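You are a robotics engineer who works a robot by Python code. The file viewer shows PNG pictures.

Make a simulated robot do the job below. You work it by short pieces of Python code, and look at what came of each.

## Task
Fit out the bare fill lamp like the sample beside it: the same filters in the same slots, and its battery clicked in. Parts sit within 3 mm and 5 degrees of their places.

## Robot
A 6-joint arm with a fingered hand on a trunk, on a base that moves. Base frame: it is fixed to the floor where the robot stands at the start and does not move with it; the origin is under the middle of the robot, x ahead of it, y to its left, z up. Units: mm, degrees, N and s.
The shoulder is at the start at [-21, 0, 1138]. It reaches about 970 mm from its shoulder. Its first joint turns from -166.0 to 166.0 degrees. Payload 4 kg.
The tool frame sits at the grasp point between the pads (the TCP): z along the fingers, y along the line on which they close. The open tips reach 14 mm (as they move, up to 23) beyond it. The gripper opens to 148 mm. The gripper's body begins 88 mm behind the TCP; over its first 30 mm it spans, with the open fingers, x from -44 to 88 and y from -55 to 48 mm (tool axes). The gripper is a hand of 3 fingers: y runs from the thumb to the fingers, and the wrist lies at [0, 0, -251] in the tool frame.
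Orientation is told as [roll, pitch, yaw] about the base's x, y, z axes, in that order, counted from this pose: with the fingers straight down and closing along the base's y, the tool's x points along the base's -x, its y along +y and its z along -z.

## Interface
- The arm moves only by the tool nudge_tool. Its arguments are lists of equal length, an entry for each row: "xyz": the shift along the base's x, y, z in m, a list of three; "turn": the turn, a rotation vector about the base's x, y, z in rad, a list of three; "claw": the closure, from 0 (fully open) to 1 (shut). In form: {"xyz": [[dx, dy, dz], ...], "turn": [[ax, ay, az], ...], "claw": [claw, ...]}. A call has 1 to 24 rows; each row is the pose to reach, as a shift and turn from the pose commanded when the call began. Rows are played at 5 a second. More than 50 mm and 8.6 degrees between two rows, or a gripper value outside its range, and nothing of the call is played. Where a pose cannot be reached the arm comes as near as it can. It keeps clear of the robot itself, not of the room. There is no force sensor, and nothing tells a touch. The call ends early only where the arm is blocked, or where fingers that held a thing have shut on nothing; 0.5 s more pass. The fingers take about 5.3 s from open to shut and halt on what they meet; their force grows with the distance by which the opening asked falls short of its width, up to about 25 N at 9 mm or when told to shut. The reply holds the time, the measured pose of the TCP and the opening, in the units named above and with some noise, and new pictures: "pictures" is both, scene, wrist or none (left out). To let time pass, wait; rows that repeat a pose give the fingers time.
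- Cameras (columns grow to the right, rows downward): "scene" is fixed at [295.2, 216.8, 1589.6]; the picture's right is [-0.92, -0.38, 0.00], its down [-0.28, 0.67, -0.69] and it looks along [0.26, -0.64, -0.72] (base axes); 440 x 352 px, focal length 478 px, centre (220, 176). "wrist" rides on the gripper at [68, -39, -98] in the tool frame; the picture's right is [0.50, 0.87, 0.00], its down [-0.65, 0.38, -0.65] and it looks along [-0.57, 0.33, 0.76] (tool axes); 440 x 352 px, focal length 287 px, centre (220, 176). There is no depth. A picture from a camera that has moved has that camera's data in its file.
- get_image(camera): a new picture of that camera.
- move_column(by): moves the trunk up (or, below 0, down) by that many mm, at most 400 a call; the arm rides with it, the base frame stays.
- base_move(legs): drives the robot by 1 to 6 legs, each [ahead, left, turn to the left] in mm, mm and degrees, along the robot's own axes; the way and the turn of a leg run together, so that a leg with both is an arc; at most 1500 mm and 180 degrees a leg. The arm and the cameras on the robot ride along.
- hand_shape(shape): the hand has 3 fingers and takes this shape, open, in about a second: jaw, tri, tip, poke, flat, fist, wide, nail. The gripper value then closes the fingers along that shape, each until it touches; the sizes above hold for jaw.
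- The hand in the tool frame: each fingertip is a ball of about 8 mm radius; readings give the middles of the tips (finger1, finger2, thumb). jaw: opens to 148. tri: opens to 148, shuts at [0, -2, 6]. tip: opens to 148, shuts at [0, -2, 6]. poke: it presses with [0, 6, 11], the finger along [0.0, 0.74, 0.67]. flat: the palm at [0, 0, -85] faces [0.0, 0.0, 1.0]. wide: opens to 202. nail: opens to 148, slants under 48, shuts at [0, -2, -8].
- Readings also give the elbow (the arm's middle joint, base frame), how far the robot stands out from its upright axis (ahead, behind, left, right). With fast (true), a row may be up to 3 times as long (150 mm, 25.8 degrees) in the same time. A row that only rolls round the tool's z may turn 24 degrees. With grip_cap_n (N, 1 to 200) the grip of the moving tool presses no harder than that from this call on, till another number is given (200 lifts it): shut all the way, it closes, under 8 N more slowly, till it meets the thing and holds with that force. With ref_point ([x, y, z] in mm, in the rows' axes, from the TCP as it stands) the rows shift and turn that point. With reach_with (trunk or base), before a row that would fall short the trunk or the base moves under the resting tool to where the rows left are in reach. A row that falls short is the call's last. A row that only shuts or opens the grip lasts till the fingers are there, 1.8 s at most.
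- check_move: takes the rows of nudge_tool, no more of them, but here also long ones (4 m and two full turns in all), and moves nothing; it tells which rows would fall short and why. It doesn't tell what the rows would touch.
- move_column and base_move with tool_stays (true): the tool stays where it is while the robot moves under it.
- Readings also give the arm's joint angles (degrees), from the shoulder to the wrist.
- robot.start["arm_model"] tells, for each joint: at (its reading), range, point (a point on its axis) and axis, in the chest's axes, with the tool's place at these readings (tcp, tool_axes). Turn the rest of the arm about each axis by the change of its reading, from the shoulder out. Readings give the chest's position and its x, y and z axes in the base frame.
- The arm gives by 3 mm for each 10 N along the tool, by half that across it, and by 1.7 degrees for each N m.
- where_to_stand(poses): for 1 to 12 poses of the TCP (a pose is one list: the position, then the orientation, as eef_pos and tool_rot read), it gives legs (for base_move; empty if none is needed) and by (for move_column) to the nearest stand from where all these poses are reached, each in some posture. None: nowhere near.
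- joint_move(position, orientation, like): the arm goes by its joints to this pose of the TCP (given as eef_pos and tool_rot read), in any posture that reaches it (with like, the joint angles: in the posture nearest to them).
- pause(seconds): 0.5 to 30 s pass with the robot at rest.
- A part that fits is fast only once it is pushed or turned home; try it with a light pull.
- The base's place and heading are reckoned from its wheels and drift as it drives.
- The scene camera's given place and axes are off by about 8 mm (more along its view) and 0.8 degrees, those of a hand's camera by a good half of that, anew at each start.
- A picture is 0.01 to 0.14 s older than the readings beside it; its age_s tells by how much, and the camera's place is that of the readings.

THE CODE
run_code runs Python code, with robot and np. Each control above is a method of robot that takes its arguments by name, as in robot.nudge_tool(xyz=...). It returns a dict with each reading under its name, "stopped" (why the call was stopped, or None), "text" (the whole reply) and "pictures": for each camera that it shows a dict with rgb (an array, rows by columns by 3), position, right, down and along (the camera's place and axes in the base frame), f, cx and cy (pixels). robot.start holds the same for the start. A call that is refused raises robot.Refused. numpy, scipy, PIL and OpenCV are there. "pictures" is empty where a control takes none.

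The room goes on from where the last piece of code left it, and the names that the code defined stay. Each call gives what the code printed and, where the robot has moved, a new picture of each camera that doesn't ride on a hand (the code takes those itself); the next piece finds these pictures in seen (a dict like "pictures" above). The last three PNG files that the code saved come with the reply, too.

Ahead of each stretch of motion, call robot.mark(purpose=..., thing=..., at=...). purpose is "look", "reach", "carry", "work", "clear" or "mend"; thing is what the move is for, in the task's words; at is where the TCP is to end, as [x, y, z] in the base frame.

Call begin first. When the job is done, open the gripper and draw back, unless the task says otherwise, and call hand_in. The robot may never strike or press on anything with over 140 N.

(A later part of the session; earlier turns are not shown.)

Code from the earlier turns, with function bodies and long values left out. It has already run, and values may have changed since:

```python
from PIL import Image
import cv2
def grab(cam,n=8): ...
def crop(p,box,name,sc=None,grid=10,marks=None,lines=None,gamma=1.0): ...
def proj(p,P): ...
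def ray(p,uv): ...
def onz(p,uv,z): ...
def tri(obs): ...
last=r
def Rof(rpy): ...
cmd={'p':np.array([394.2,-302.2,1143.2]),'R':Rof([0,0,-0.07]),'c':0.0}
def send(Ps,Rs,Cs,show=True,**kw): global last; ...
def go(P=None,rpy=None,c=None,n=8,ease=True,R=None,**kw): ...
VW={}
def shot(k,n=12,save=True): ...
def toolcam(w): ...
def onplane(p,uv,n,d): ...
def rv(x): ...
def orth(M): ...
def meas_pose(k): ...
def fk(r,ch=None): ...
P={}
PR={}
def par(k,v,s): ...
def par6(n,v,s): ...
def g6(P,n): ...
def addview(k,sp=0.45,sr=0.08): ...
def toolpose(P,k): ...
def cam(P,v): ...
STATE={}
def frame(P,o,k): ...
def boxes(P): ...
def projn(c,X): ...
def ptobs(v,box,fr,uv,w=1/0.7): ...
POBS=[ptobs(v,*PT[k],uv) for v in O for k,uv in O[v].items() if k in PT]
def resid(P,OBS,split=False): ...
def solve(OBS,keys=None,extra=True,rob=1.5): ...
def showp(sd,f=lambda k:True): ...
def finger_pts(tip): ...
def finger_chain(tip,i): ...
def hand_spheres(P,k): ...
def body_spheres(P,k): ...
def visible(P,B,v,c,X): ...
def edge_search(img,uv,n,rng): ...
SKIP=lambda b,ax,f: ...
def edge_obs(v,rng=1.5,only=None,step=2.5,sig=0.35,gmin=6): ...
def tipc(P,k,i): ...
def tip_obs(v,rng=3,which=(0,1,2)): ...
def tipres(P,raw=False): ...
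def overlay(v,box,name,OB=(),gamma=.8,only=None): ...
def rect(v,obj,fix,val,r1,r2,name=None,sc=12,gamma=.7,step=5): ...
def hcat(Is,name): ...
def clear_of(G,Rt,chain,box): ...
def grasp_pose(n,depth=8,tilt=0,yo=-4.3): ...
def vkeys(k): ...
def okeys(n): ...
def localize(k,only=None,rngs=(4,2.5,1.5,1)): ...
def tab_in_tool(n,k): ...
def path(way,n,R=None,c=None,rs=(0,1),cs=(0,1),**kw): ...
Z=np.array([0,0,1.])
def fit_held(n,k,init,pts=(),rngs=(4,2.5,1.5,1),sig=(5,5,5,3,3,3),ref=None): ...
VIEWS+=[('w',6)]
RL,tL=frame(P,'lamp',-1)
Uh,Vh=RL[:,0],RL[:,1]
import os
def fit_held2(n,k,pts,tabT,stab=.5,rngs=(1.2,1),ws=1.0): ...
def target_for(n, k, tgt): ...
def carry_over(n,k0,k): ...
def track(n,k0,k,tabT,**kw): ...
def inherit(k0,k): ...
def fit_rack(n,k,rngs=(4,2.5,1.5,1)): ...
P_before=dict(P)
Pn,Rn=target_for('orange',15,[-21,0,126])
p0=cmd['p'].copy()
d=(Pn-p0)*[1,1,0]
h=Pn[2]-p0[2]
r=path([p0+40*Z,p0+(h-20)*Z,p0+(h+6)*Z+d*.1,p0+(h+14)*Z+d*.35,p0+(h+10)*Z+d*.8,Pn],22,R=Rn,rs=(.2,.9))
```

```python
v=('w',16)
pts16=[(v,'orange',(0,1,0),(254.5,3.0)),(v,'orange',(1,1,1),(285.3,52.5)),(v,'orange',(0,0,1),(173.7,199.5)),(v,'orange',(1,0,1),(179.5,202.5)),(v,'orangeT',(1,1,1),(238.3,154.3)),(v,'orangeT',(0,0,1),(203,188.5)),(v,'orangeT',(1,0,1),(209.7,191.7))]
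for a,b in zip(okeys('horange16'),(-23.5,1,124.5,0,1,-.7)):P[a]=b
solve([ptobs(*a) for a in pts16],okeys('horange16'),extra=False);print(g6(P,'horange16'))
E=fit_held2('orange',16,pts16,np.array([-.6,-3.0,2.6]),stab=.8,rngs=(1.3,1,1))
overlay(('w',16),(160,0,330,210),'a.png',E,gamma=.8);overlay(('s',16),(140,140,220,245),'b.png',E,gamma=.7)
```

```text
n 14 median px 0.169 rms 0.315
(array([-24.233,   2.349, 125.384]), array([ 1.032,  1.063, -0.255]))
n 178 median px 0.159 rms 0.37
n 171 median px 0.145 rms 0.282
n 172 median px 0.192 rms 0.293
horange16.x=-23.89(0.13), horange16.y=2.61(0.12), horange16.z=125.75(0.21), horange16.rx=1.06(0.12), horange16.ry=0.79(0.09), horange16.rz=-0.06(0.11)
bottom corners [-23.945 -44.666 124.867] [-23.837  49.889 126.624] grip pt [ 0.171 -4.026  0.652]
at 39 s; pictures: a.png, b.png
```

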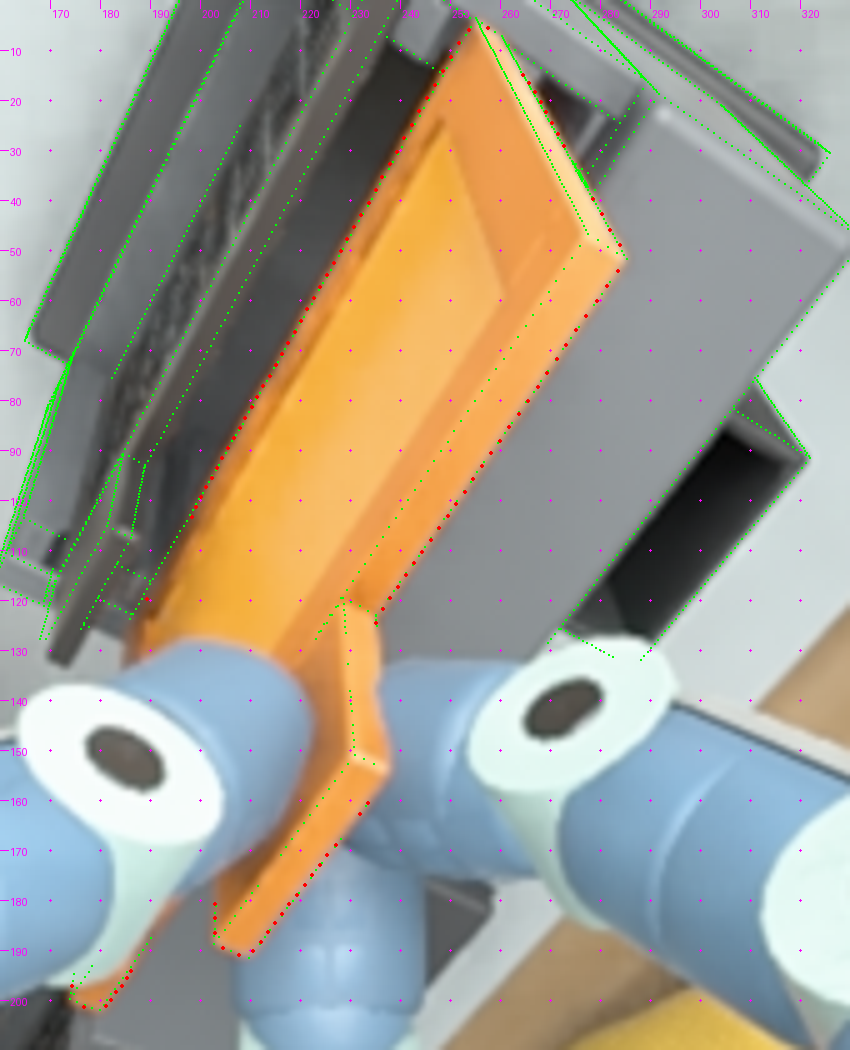

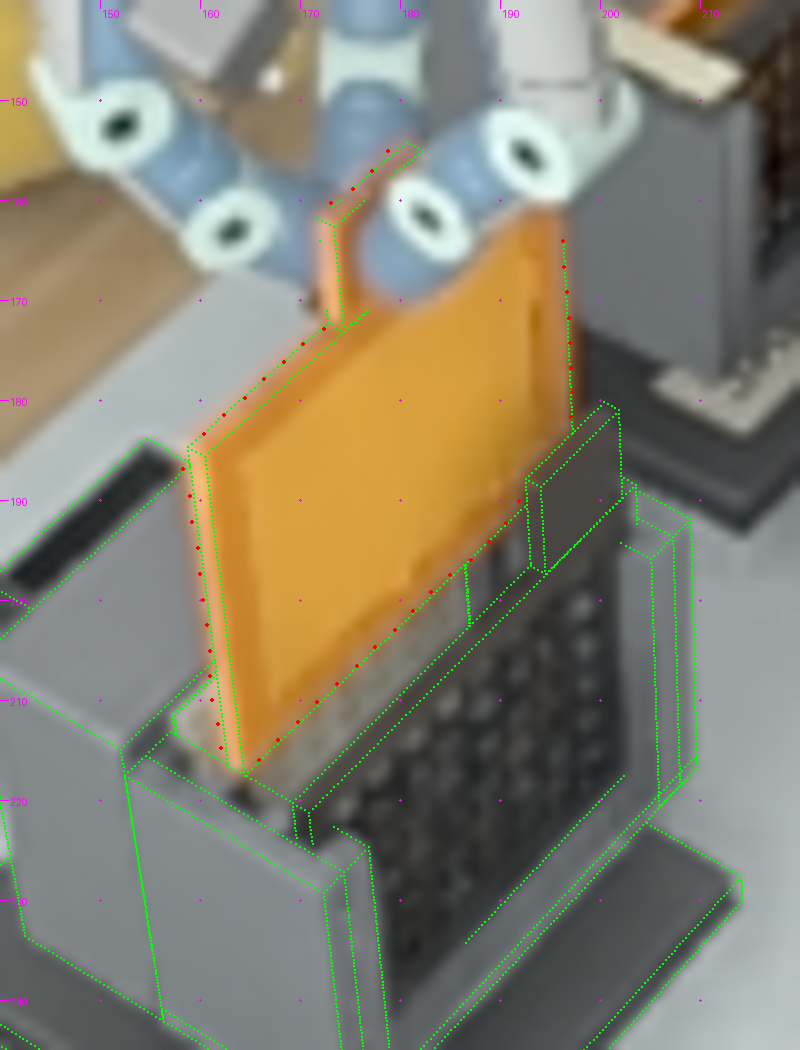

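```python
Pn,Rn=target_for('orange',16,[-22.2,0.2,116.5]);print(Pn-cmd['p'])
go(Pn,R=Rn,n=4)
E=track('orange',16,17,[-.3,-3.4,1.8],stab=.8,rngs=(1.3,1,1))
overlay(('w',17),(160,0,330,210),'a.png',E,gamma=.8);overlay(('s',17),(140,140,220,245),'b.png',E,gamma=.7);crop(VW[17],(228,0,288,45),'c.png',gamma=.7,grid=5)
```

```text
[ 0.222 -0.696 -9.162]
cmd [ 579.215 -279.812 1025.083] [   0.442   -0.415 -101.919] 1.0
clock: 39.6
eef_pos: [578.6, -279.6, 1024.9]
tool_rot: [0.1, -0.1, -101.8]
opening: 7.4
shape: jaw
fingertips: [[6.0, 3.2, 3.8], [-5.7, 4.1, 4.5], [-0.1, -11.3, 4.5]]
joint angles: [27.1, 20.6, 0.0, 100.6, 3.8, 52.5, -17.3]
elbow: [319.7, -133.9, 1458.6]
joints allow a turn about the tool's z of: [190.0, -150.0]
trunk travel left (down, up): [-286.0, 31.0]
robot x, y, heading: [148.4, -57.8, -0.2]
stands out: [487.0, 269.0, 361.0, 275.0]
chest position: [99.4, -60.1, 1141.9]
chest axes: [[0.9929, 0.0011, -0.1187], [-0.0011, 1.0, 0.0], [0.1187, 0.0001, 0.9929]]
n 223 median px 0.185 rms 0.676
n 222 median px 0.143 rms 0.385
n 223 median px 0.121 rms 0.312
n 223 median px 0.124 rms 0.306
v17.x=-0.33(0.21), v17.y=-0.04(0.17), v17.z=-0.61(0.21), v17.rx=-0.07(0.06), v17.ry=-0.03(0.07), v17.rz=0.01(0.05)
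expected (array([-22.911,   0.296, 116.983]), array([-0.043,  0.14 , -0.119]))
n 162 median px 0.145 rms 0.3
n 157 median px 0.122 rms 0.221
n 157 median px 0.114 rms 0.224
horange17.x=-22.90(0.14), horange17.y=0.36(0.19), horange17.z=117.09(0.23), horange17.rx=-0.04(0.17), horange17.ry=0.13(0.09), horange17.rz=-0.05(0.13)
bottom corners [-22.941 -46.928 117.119] [-22.863  47.643 117.055] grip pt [ 0.225 -4.038  0.547]
at 40 s; pictures: scene, a.png, b.png, c.png
```

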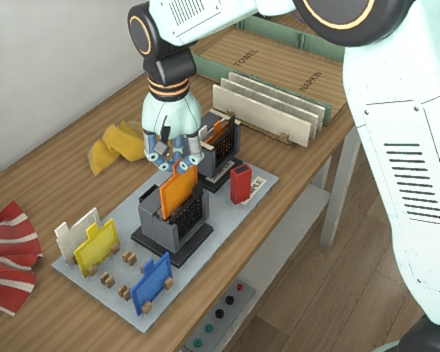

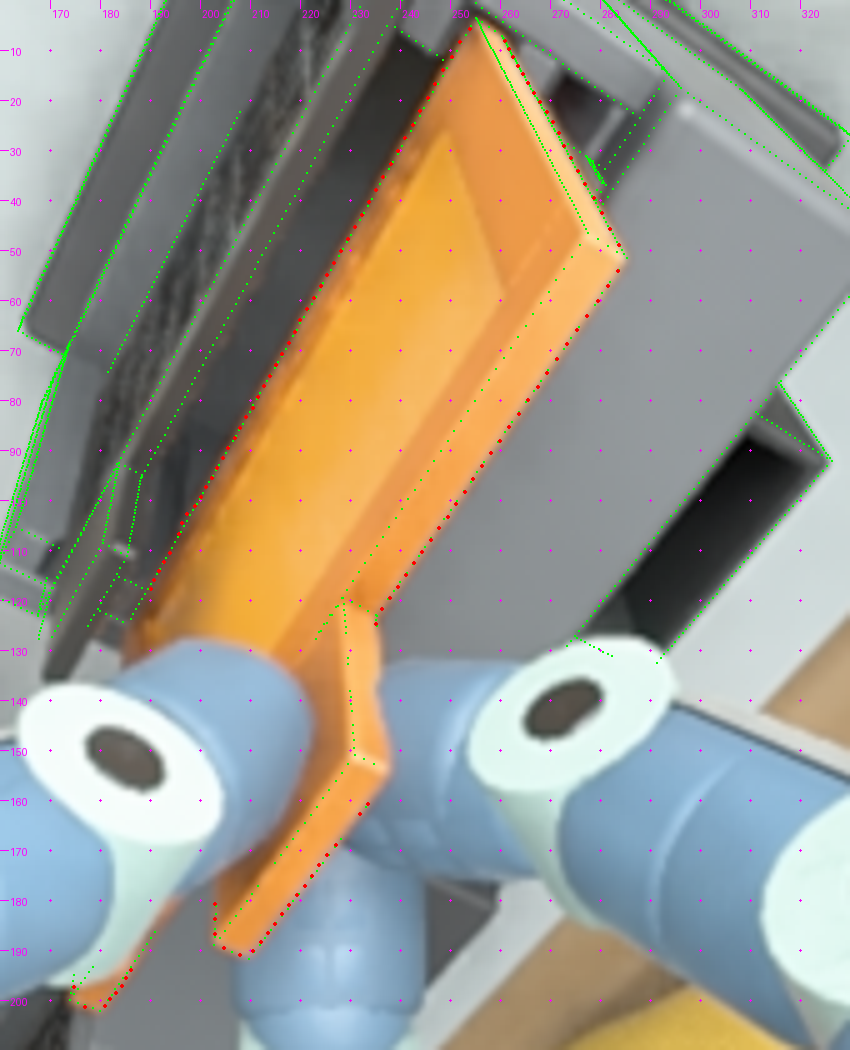

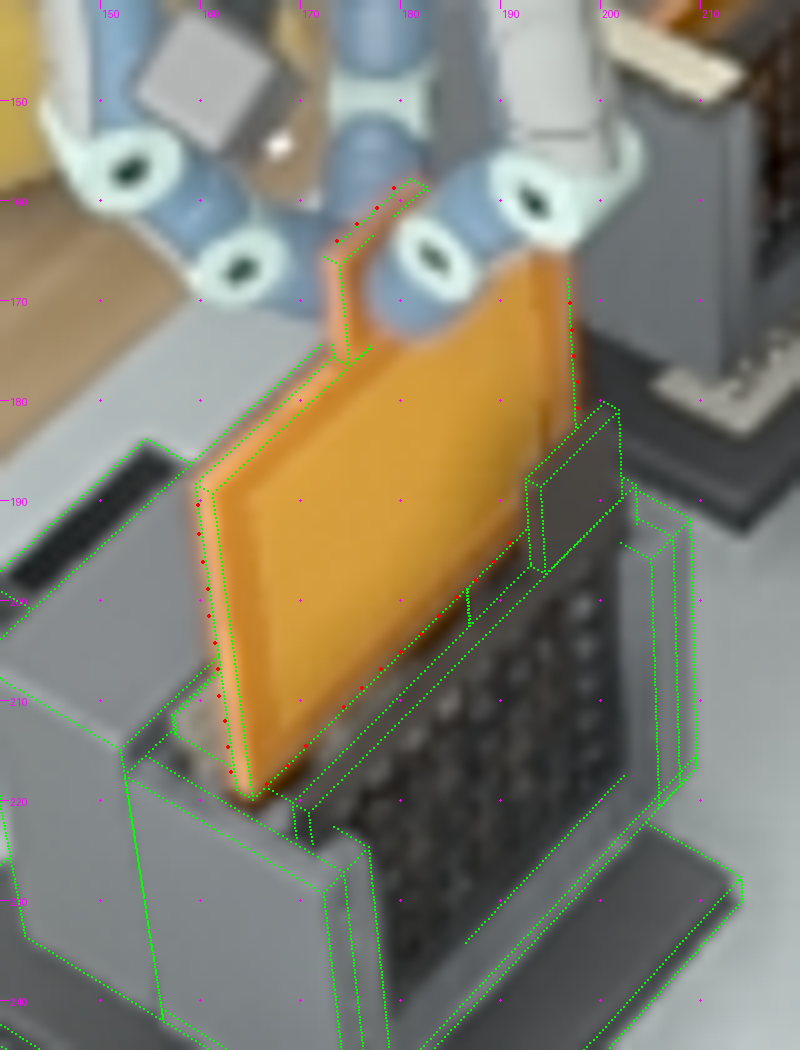

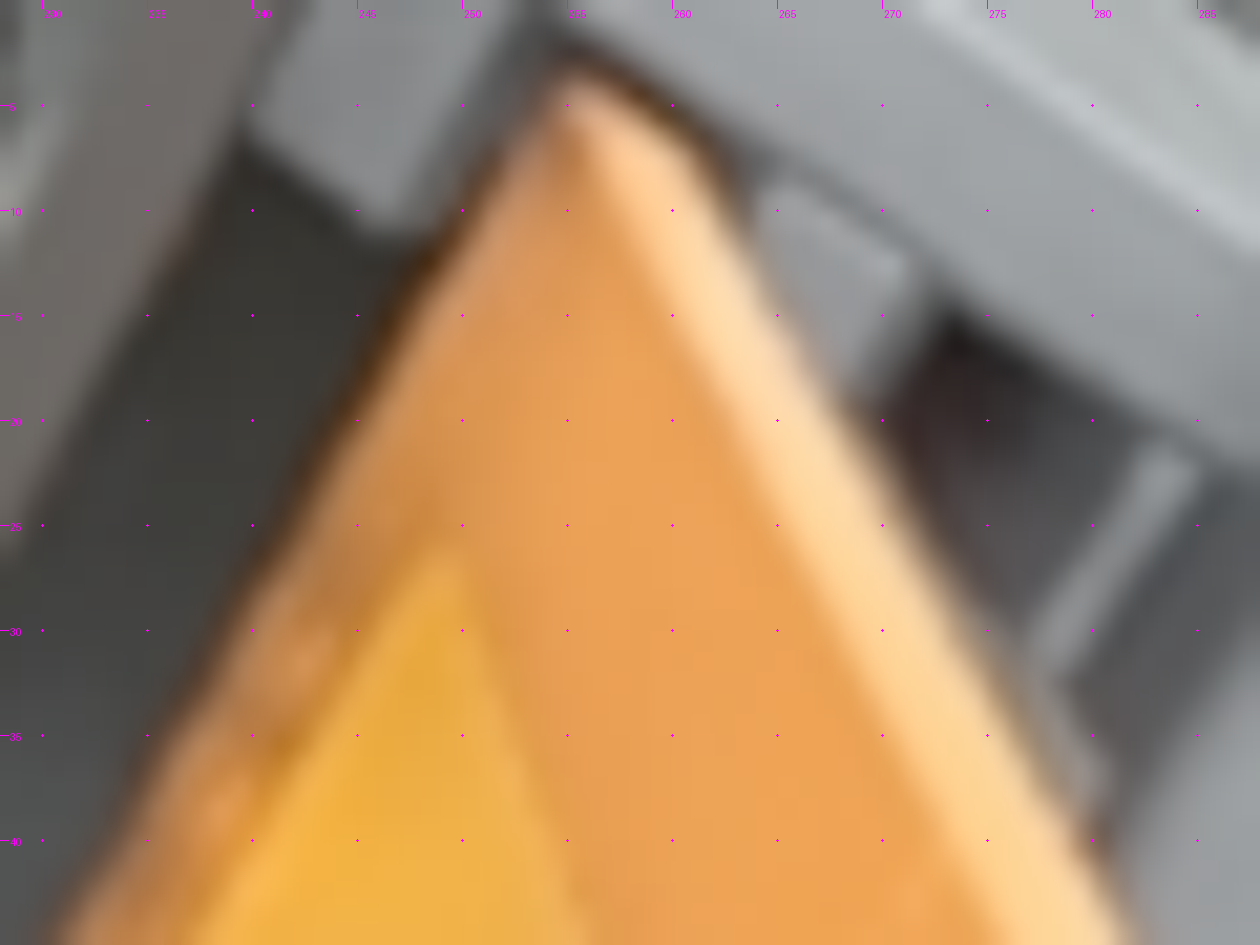

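```python
p0=cmd['p'].copy();dd=0.5*Uh-0.15*Vh
send([p0+dd*a-b*Z for a,b in zip((.7,1,1,1,1),(1.5,4,7,10.5,14))],[cmd['R']]*5,[1]*5,show=False)
E=track('orange',17,18,[.2,-4,.6],stab=1.5,rngs=(1.3,1))
t,r_=g6(P,'horange18')
def hand_diff(k0,k1,box=(200,140,240,192)):
    f=lambda k:VW[k]['rgb'][box[1]:box[3],box[0]:box[2]]@np.array([1,0,-1.])
    return cv2.phaseCorrelate(f(k0),f(k1))
print(hand_diff(17,18))
if abs(t[2]-103.1)<1.2 and np.abs(r_).max()<.8 and np.hypot(*hand_diff(17,18)[0])<1:
    go(cmd['p']-(t[2]-44.6)*Z+0.6*Uh-0.3*Vh,n=10)
    E=track('orange',18,19,[.2,-4,.6],stab=1.5,rngs=(1.5,1));print(hand_diff(18,19));k=19
else:k=18
overlay(('w',k),(100,0,400,260),'a.png',E,gamma=.8);overlay(('s',k),(130,160,220,270),'b.png',E,gamma=.7)
```

```text
n 225 median px 0.161 rms 0.604
n 220 median px 0.179 rms 0.314
n 220 median px 0.193 rms 0.312
n 221 median px 0.19 rms 0.313
v18.x=-0.89(0.23), v18.y=-0.17(0.17), v18.z=-0.45(0.20), v18.rx=-0.03(0.06), v18.ry=-0.09(0.07), v18.rz=0.03(0.06)
expected (array([-21.358,   0.034, 102.755]), array([ 0.011,  0.14 , -0.064]))
n 148 median px 0.175 rms 0.275
n 149 median px 0.186 rms 0.25
horange18.x=-21.49(0.14), horange18.y=-0.06(0.19), horange18.z=103.07(0.21), horange18.rx=-0.18(0.16), horange18.ry=0.17(0.09), horange18.rz=-0.24(0.12)
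bottom corners [-21.693 -47.349 103.223] [-21.292  47.221 102.927] grip pt [ 0.442 -4.117  0.228]
((0.21949578682448845, 0.04455144101521924), 0.9925235517098849)
cmd [ 580.19  -280.491  952.608] [   0.442   -0.415 -101.919] 1.0
clock: 43.3
eef_pos: [579.2, -280.1, 952.1]
tool_rot: [0.0, -0.1, -101.9]
opening: 7.4
shape: jaw
fingertips: [[6.0, 3.2, 3.8], [-5.7, 4.1, 4.5], [-0.1, -11.3, 4.5]]
joint angles: [26.7, 27.4, 0.0, 103.4, 4.4, 43.0, -17.8]
elbow: [348.5, -151.7, 1429.0]
joints allow a turn about the tool's z of: [190.0, -150.0]
trunk travel left (down, up): [-286.0, 31.0]
robot x, y, heading: [148.4, -57.8, -0.2]
stands out: [490.0, 269.0, 361.0, 277.0]
chest position: [99.4, -60.1, 1141.9]
chest axes: [[0.9929, 0.0011, -0.1187], [-0.0011, 1.0, 0.0], [0.1187, 0.0002, 0.9929]]
n 322 median px 0.219 rms 0.674
n 313 median px 0.233 rms 0.521
n 312 median px 0.195 rms 0.368
n 311 median px 0.202 rms 0.325
v19.x=0.61(0.11), v19.y=0.42(0.09), v19.z=-0.16(0.14), v19.rx=-0.07(0.05), v19.ry=-0.01(0.06), v19.rz=-0.00(0.05)
expected (array([-21.39 ,  -0.286,  44.93 ]), array([-0.278,  0.258, -0.321]))
n 73 median px 0.074 rms 0.406
n 66 median px 0.071 rms 0.191
horange19.x=-20.65(0.42), horange19.y=-0.16(0.35), horange19.z=44.77(0.20), horange19.rx=-0.05(0.22), horange19.ry=-0.14(0.26), horange19.rz=-0.10(0.14)
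bottom corners [-20.736 -47.45   44.812] [-20.565  47.121  44.735] grip pt [ 0.18  -4.039  0.384]
((0.038724263390509606, 0.04166556679582456), 0.9861274253835932)
at 43 s; pictures: scene, a.png, b.png
```

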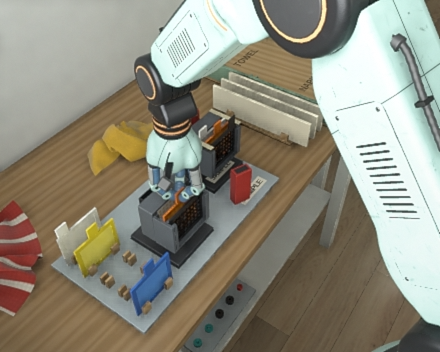

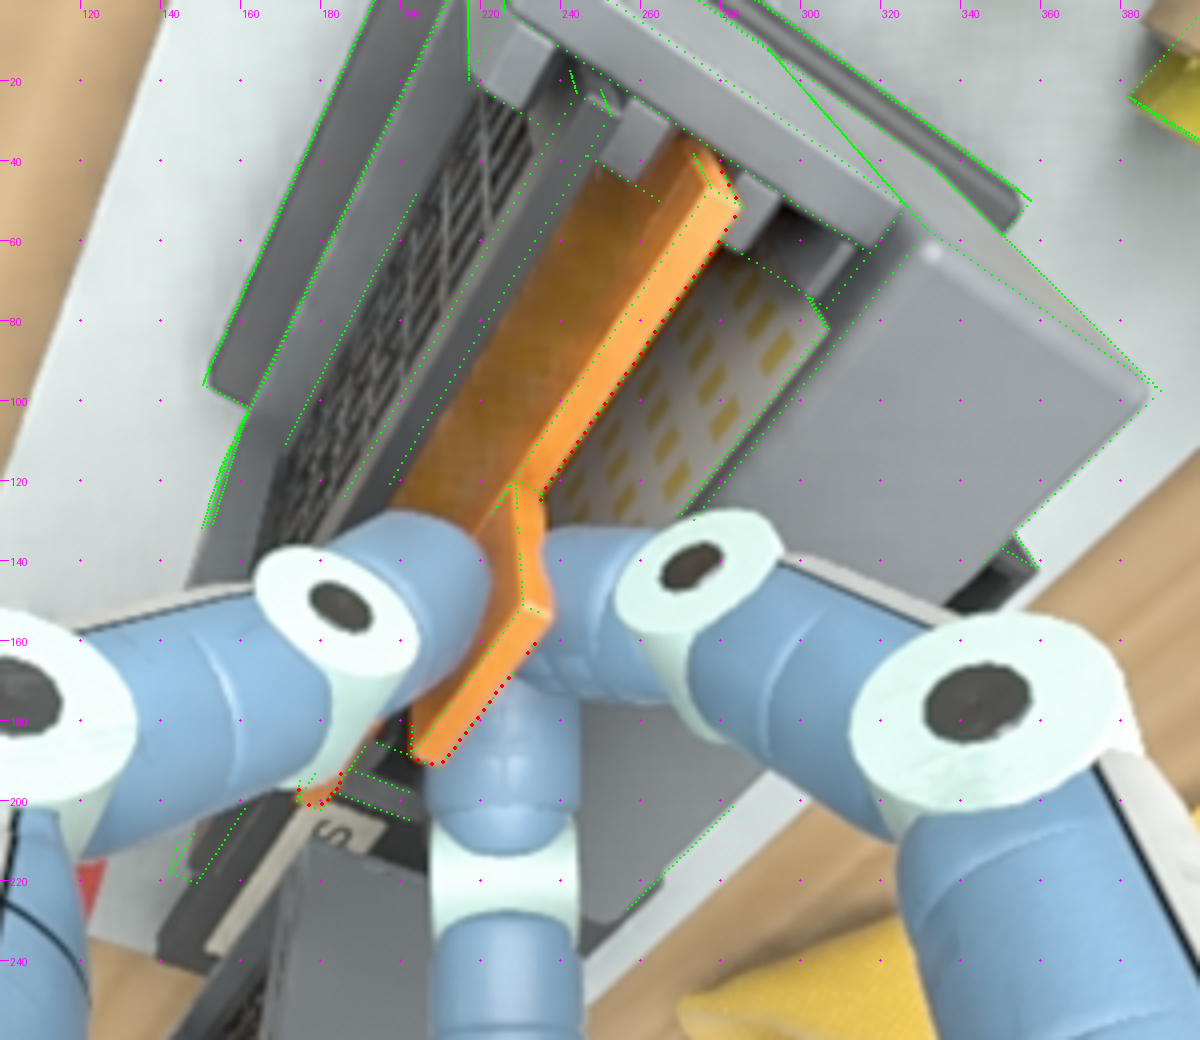

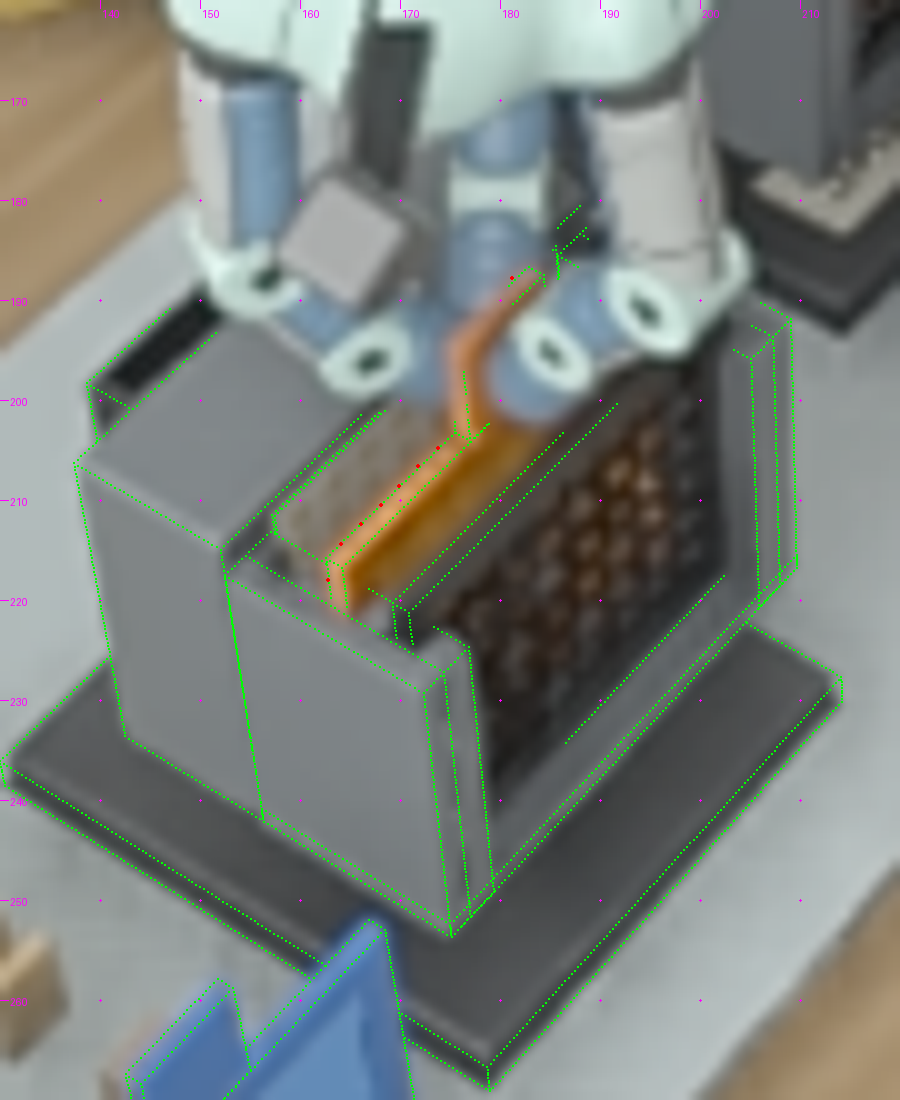

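```python
for a in('x','y','yaw','lean'):P['orange.'+a]=P_before['orange.'+a]
PR['orange.x']=(658,10);PR['orange.y']=(-167,10)
def sel(v):
    k=v[1]
    return lambda b:not((k>=5 and b.startswith('black')) or (k>=11 and b.startswith('orange')))
VIEWS2=VIEWS+[('w',k) for k in(9,10,12,16,19)]
keys=[k for k in P if not k.startswith(('hblack','horange')) and not(k[0]=='v' and ('w',int(k[1:].split('.')[0])) not in VIEWS2)]
for rng in(1.8,1.0):
    EO=sum([edge_obs(v,rng,only=sel(v)) for v in VIEWS2],[])
    sd=solve(EO+[o[:5]+(o[5]*.4,) for o in POBS],keys)
showp(sd,lambda k:not('.r' in k and k[0]=='v'))
overlay(('w',12),(220,0,400,160),'a.png',EO);overlay(('w',1),(40,10,130,100),'b.png',EO)
hcat([rect(('w',k),'lamp',2,P['bayz'],(28,70),(-30,30),sc=9,gamma=.45) for k in(6,16,10)],'c.png')
```

```text
n 5308 median px 0.172 rms 0.42
n 5210 median px 0.159 rms 0.302
sc.x=-6.56(1.55), sc.y=6.26(2.25), sc.z=-3.41(2.52), sc.rx=-0.44(0.08), sc.ry=-0.13(0.07), sc.rz=0.21(0.11), sc.f=478.07(1.69), wc.x=-2.14(0.26), wc.y=-2.32(0.26), wc.z=1.12(0.44), wc.rx=-0.49(0.05), wc.ry=0.38(0.04), wc.rz=0.69(0.10), wc.f=287.84(0.34), v1.x=0.30(0.47), v1.y=-0.49(0.50), v1.z=0.49(0.43), v2.x=-0.71(0.34), v2.y=0.87(0.35), v2.z=0.03(0.31), v3.x=-0.59(0.26), v3.y=-0.27(0.27), v3.z=0.25(0.25), v0.x=2.20(0.69), v0.y=0.01(0.82), v0.z=0.28(0.41), z0=811.66(0.63), Lx=596.38(0.29), Ly=-283.57(0.33), Lyaw=-12.66(0.11), hw=54.27(0.11), bd=35.07(0.12), zt=120.02(0.28), zb=39.91(0.19), zr=112.96(0.26), rl=45.56(0.12), wi=48.55(0.13), ri=41.35(0.21), ba0=-54.12(0.15), ba1=69.90(0.25), bhw=57.19(0.13), bh=8.66(0.32), led0=47.37(0.31), led1=116.82(0.30), ledw=40.58(0.10), bay1=64.10(0.16), bayw=23.08(0.08), bayz=94.29(0.26), fw=47.49(0.09), fh=79.64(0.22), ft=1.81(0.03), tw=11.58(0.04), th=103.13(0.27), tt=1.73(0.03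), to=31.89(0.11), Bx=513.53(0.43), By=-428.24(0.50), Byaw=-36.25(0.52), Bt=10.36(0.12), Bw=18.79(0.14), Bh=88.20(0.36), blue.x=569.57(0.36), blue.y=-147.18(0.33), blue.yaw=-12.66(0.13), blue.lean=2.08(0.07), black.x=613.19(0.36), black.y=-157.02(0.35), black.yaw=-12.86(0.14), black.lean=2.09(0.08), orange.x=657.00(0.39), orange.y=-166.94(0.36), orange.yaw=-12.97(0.13), orange.lean=1.97(0.10), yellow.x=700.36(0.44), yellow.y=-176.62(0.39), yellow.yaw=-12.80(0.14), yellow.lean=2.16(0.10), white.x=743.75(0.51), white.y=-186.17(0.44), white.yaw=-12.83(0.16), white.lean=2.37(0.14), rho=8.99(0.16), dl=-1.80(0.42), v4.x=0.96(0.26), v4.y=0.31(0.27), v4.z=0.27(0.27), v6.x=0.03(0.32), v6.y=1.17(0.34), v6.z=-1.05(0.31), v9.x=0.15(0.29), v9.y=0.07(0.28), v9.z=0.08(0.27), v10.x=-1.27(0.31), v10.y=-1.31(0.31), v10.z=0.77(0.28), v12.x=1.30(0.32), v12.y=-0.58(0.31), v12.z=-0.14(0.25), v16.x=-0.03(0.32), v16.y=0.43(0.30), v16.z=-0.67(0.29), v19.x=0.59(0.26), v19.y=0.51(0.26), v19.z=-0.36(0.27)
at 43 s; pictures: a.png, b.png, c.png
```

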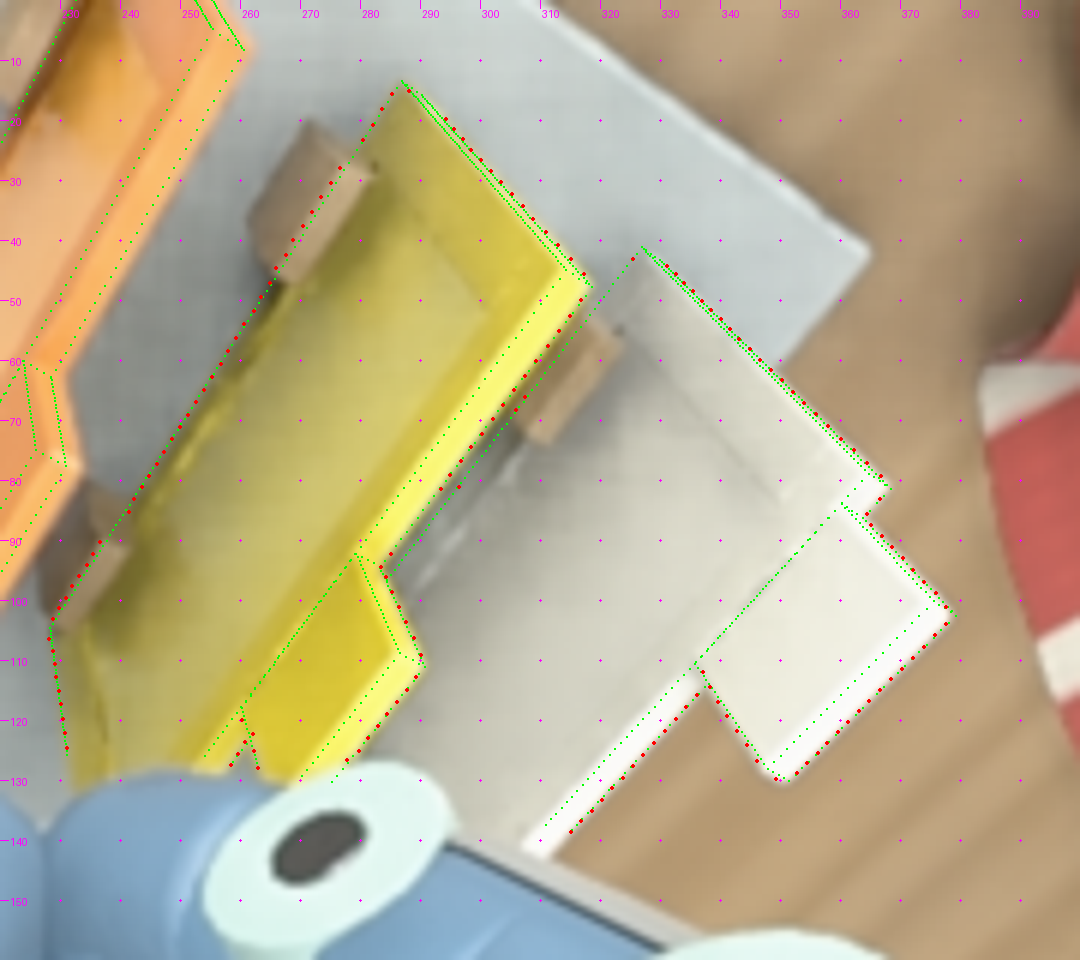

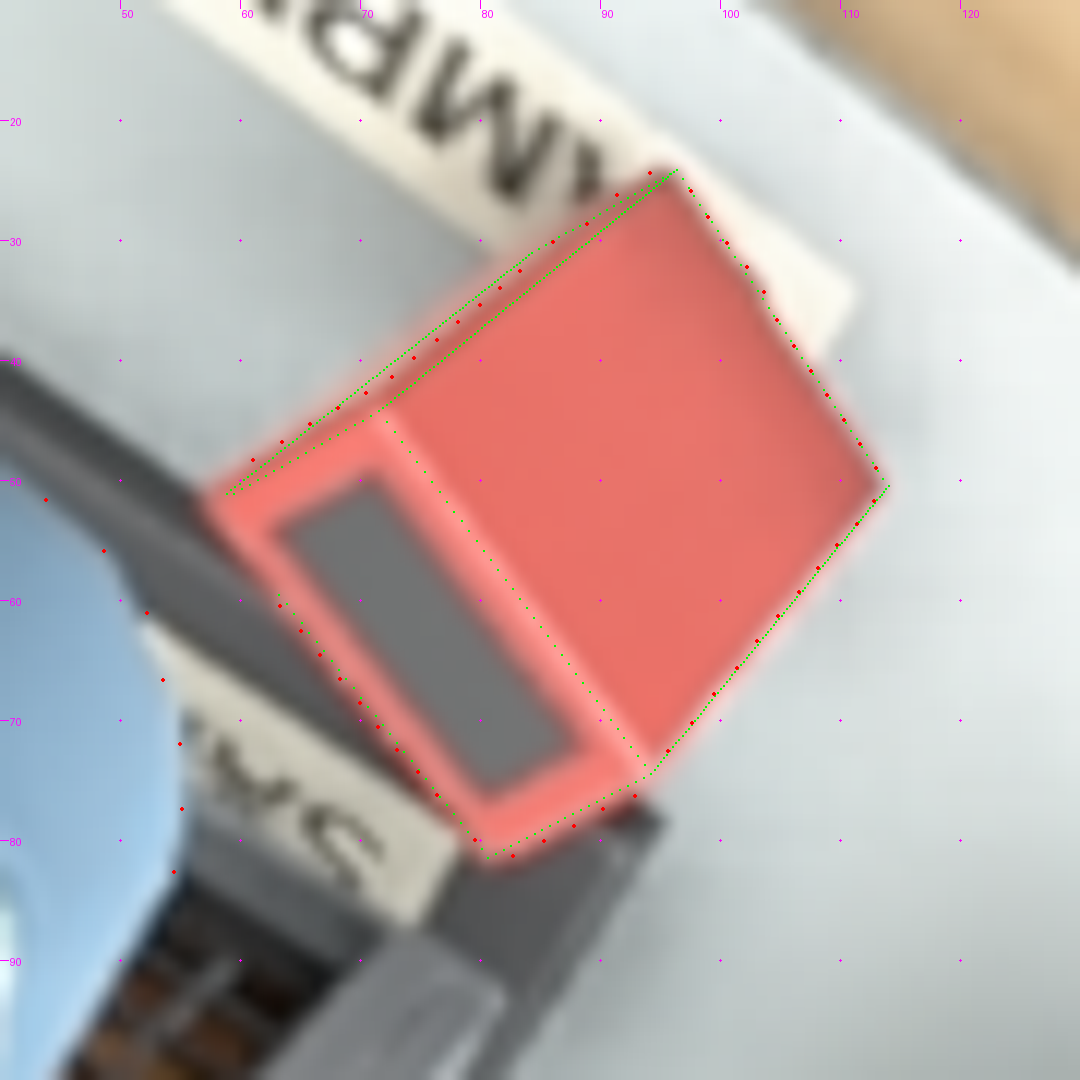

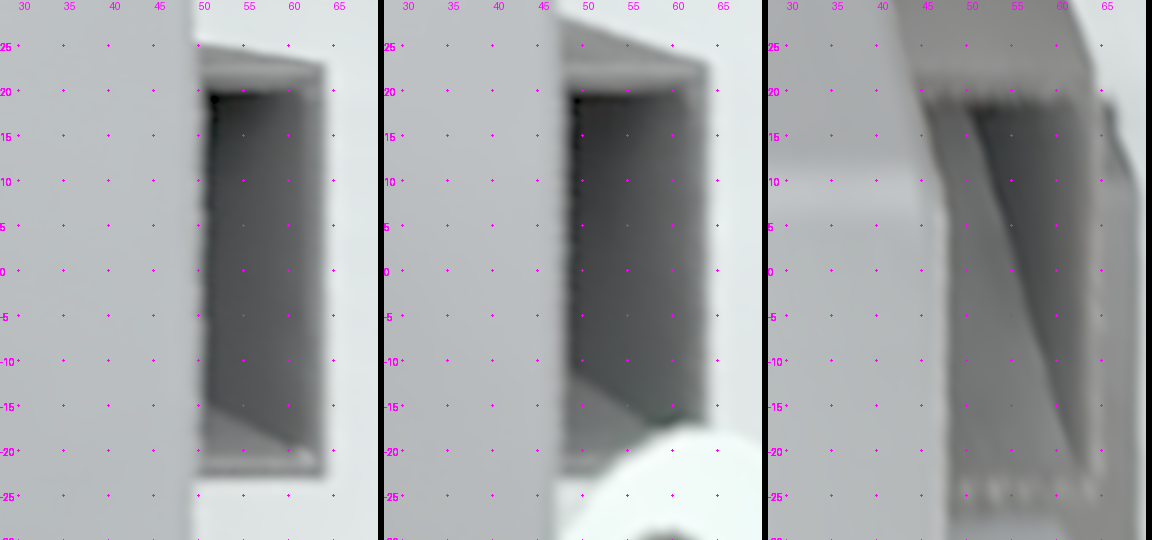

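```python
RL,tL=frame(P,'lamp',-1);Uh,Vh=RL[:,0],RL[:,1]
p0=cmd['p'].copy()
G,RG=grasp_pose('white',10.5,0,-1.3);Gc=G-np.array([-.4,-.3,.4]);d=(Gc-p0)*[1,1,0]
print(robot.check_move(xyz=[((Gc-p0)/1000).tolist(),((Gc+145*Z-p0)/1000).tolist()],turn=[[0,0,0]]*2,claw=[1,1])['text'])
robot.mark(purpose='clear',thing='orange filter',at=(p0+30*Z).tolist())
send([p0],[cmd['R']],[.82],show=False);print(last['fingertips'],last['opening'])
robot.mark(purpose='reach',thing='white filter',at=G.tolist())
path([p0+22*Z,p0+35*Z+.07*d,p0+36*Z+.35*d,p0+15*Z+.88*d,Gc+32*Z,Gc],19,R=RG,rs=(.12,.75))
def inherit(k0,k):
    for (o,kk),s in list(STATE.items()):
        if kk==k0 and (o,k) not in STATE: STATE[(o,k)]=s
NOBO=lambda b:not b.startswith(('black','orange'))
shot(20);addview(20,.7,.12);inherit(19,20);localize(20,only=NOBO);print(tab_in_tool('white',20),toolpose(P,20)[0]-cmd['p'])
overlay(('w',20),(120,60,320,260),'a.png');overlay(('s',20),(130,170,220,270),'b.png',gamma=.6)
```

```text
every row is in reach
fingertips at the last pose, as now bent (base frame): [[760.0, -150.0, 1049.0], [758.0, -162.0, 1050.0], [745.0, -153.0, 1048.0]]
[[17.6, 9.8, 5.9], [-17.6, 10.4, 5.2], [-1.1, -21.5, 4.6]] 28.2
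cmd [ 756.226 -155.905  908.812] [   0.       0.    -102.658] 0.82
clock: 48.9
eef_pos: [755.4, -155.3, 908.8]
tool_rot: [-0.3, 0.1, -102.9]
opening: 27.9
shape: jaw
fingertips: [[17.6, 10.5, 6.2], [-17.0, 11.2, 6.4], [-1.1, -21.5, 4.6]]
joint angles: [8.9, 48.4, 0.0, 69.0, 1.5, 56.2, 3.3]
elbow: [455.0, -107.1, 1324.0]
joints allow a turn about the tool's z of: [170.0, -170.0]
trunk travel left (down, up): [-286.0, 31.0]
robot x, y, heading: [148.4, -57.8, -0.2]
stands out: [659.0, 269.0, 361.0, 260.0]
chest position: [99.3, -60.1, 1141.9]
chest axes: [[0.9929, 0.0011, -0.1187], [-0.0011, 1.0, 0.0], [0.1187, 0.0002, 0.9929]]
n 245 median px 0.215 rms 0.846
n 239 median px 0.237 rms 0.644
n 225 median px 0.242 rms 0.457
n 204 median px 0.198 rms 0.309
v20.x=-0.32(0.05), v20.y=-0.64(0.12), v20.z=-0.44(0.15), v20.rx=-0.21(0.07), v20.ry=0.08(0.06), v20.rz=0.11(0.06)
[-0.047 -0.939  1.52 ] [-0.631 -0.199 -0.588]
at 49 s; pictures: scene, w.png, a.png, b.png
```

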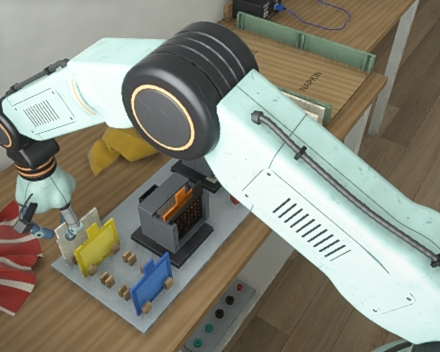

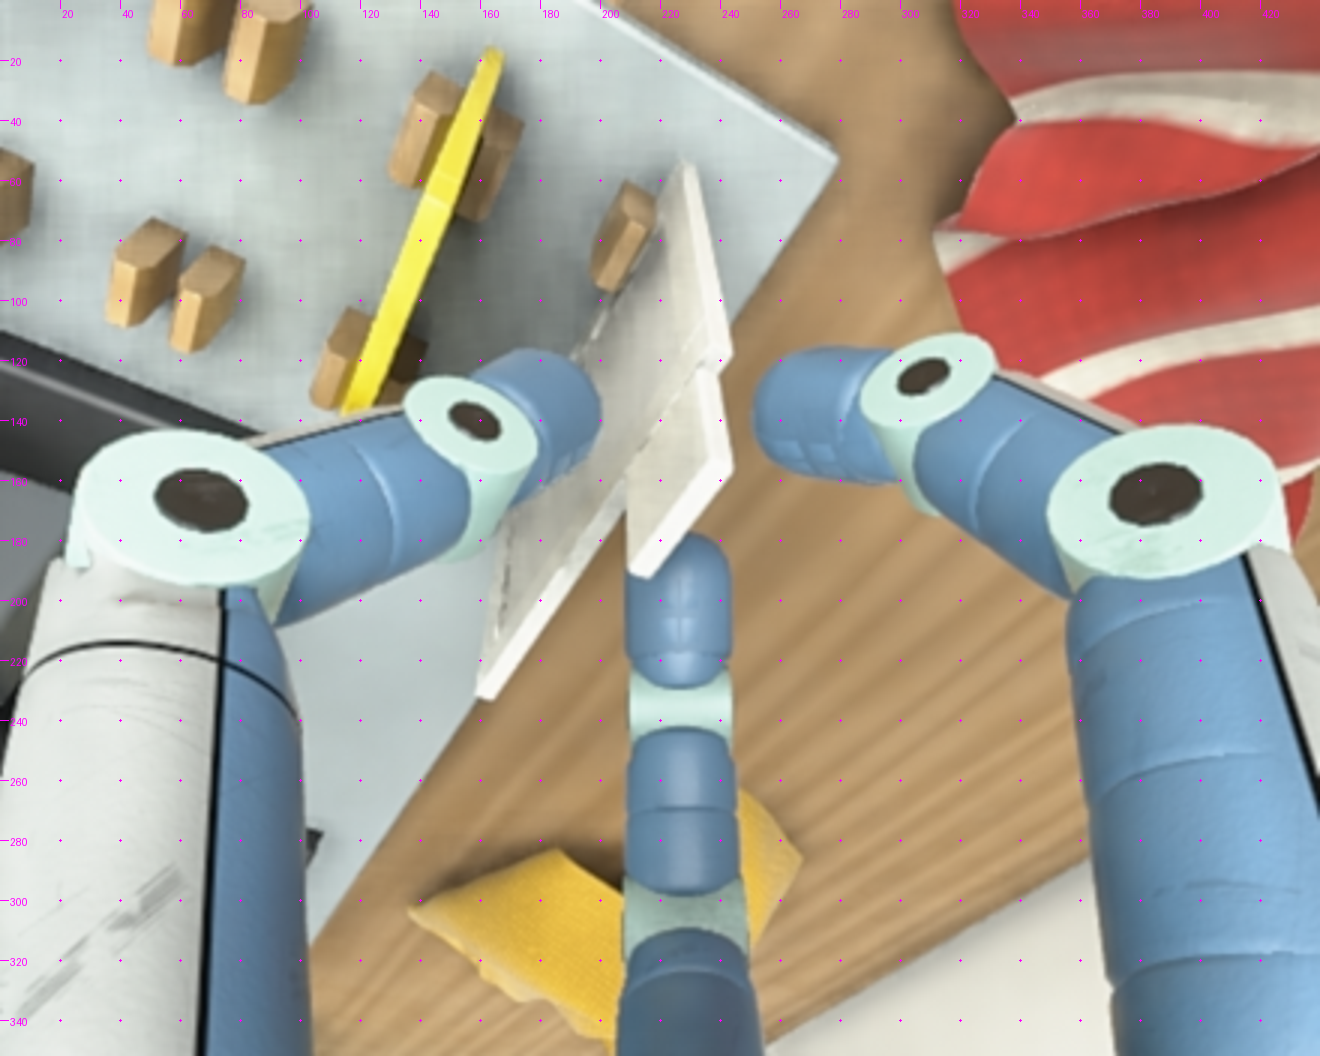

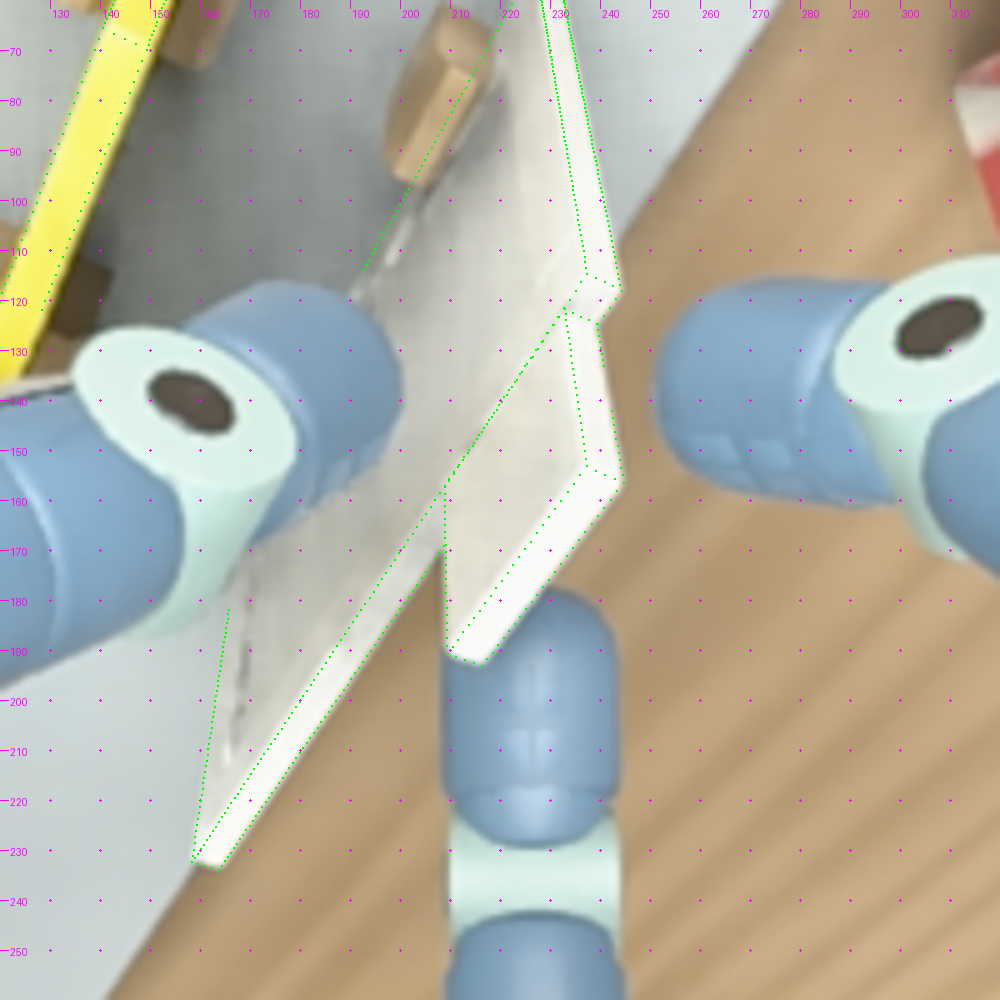

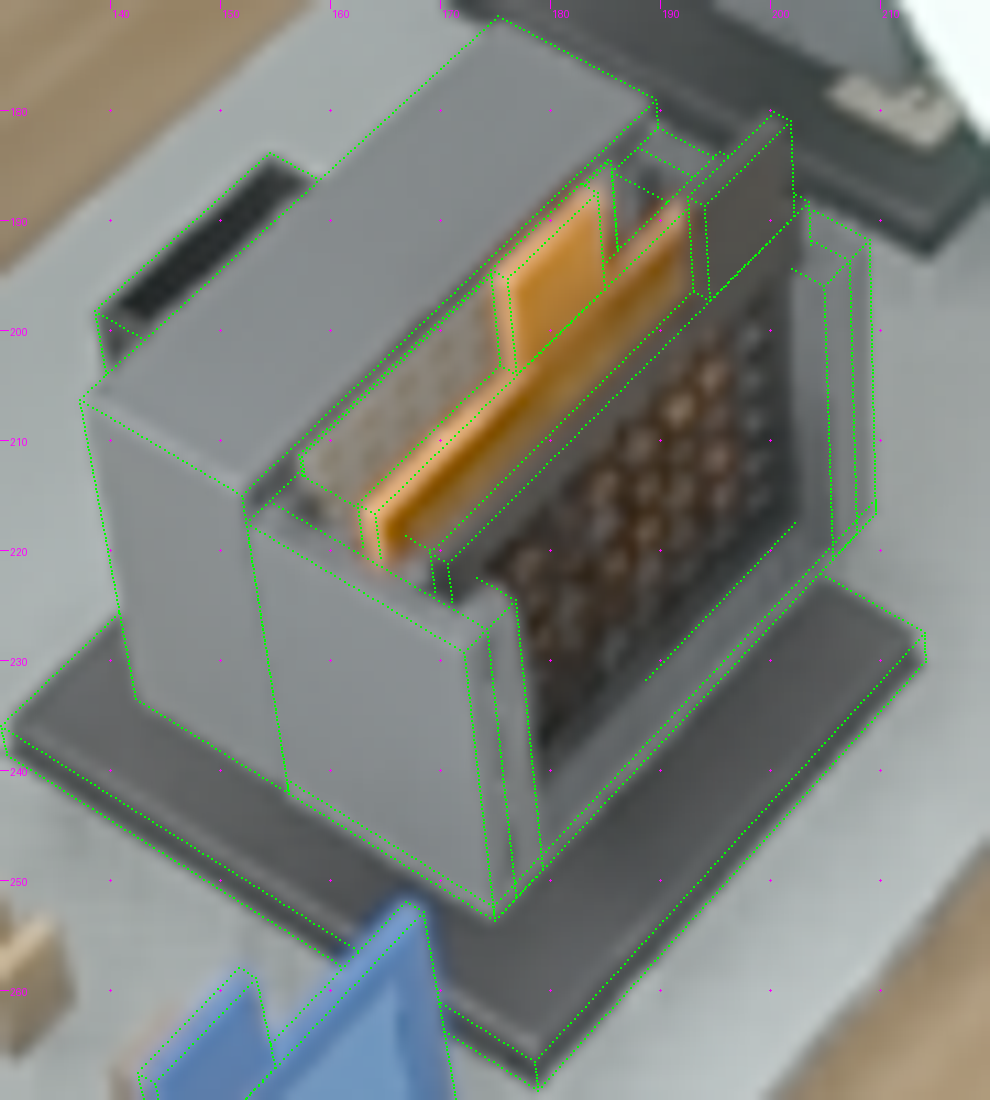

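```python
Pn=cmd['p']-2.0*Uh+0.8*Z
r=send([Pn,Pn],[cmd['R']]*2,[.86,1.0],grip_cap_n=20,show=False);print(r['clock'],r['opening'],r['fingertips'])
NOF=lambda b:not b.startswith(('black','orange','white'))
shot(21,save=False);addview(21,.7,.12);inherit(20,21);localize(21,only=NOF);P_w=dict(P);P['white.lean']=.6;fit_rack('white',21);tw21=tab_in_tool('white',21);print(tw21)
p0=cmd['p'].copy();sh=-np.clip(np.radians(P['white.lean'])*95,-2,2)*Uh*.7
robot.mark(purpose='carry',thing='white filter',at=(tL+RL@[-5,32,141]).tolist())
r=send([p0+.6*sh,p0+sh+1*Z,p0+sh+4*Z,p0+sh+8*Z,p0+sh+12*Z],[cmd['R']]*5,[1]*5,show=False);print(r['clock'],r['opening'],r['fingertips'],r['stopped'])
shot(22,save=False);addview(22,.7,.12);inherit(21,22)
def pair(k0,k1,box,name,V=VW):
    crop(V[k0],box,'t1.png');crop(V[k1],box,'t2.png');hcat([Image.open('t%d.png'%i) for i in(1,2)],name);os.remove('t1.png');os.remove('t2.png')
pair(21,22,(145,40,275,250),'a.png')
```

```text
50.8 3.4 [[5.1, 4.7, 4.6], [-5.7, 4.2, 4.8], [0.2, -9.8, 5.5]]
n 166 median px 0.59 rms 0.619
n 174 median px 0.595 rms 0.526
n 180 median px 0.436 rms 0.339
n 181 median px 0.403 rms 0.338
v21.x=-1.71(0.09), v21.y=-0.97(0.25), v21.z=0.37(0.35), v21.rx=-0.18(0.11), v21.ry=-0.15(0.08), v21.rz=-0.08(0.05)
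n 102 median px 0.159 rms 0.688
n 103 median px 0.358 rms 0.609
n 99 median px 0.204 rms 0.467
n 92 median px 0.183 rms 0.359
white.x=745.84(0.15), white.y=-187.63(0.14), white.yaw=-13.34(0.10), white.lean=-1.88(0.11)
[-0.936 -2.624  2.562]
52.3 3.4 [[5.1, 4.7, 4.6], [-5.7, 4.2, 4.8], [0.2, -9.8, 5.5]] None
at 52 s; pictures: scene, a.png
```

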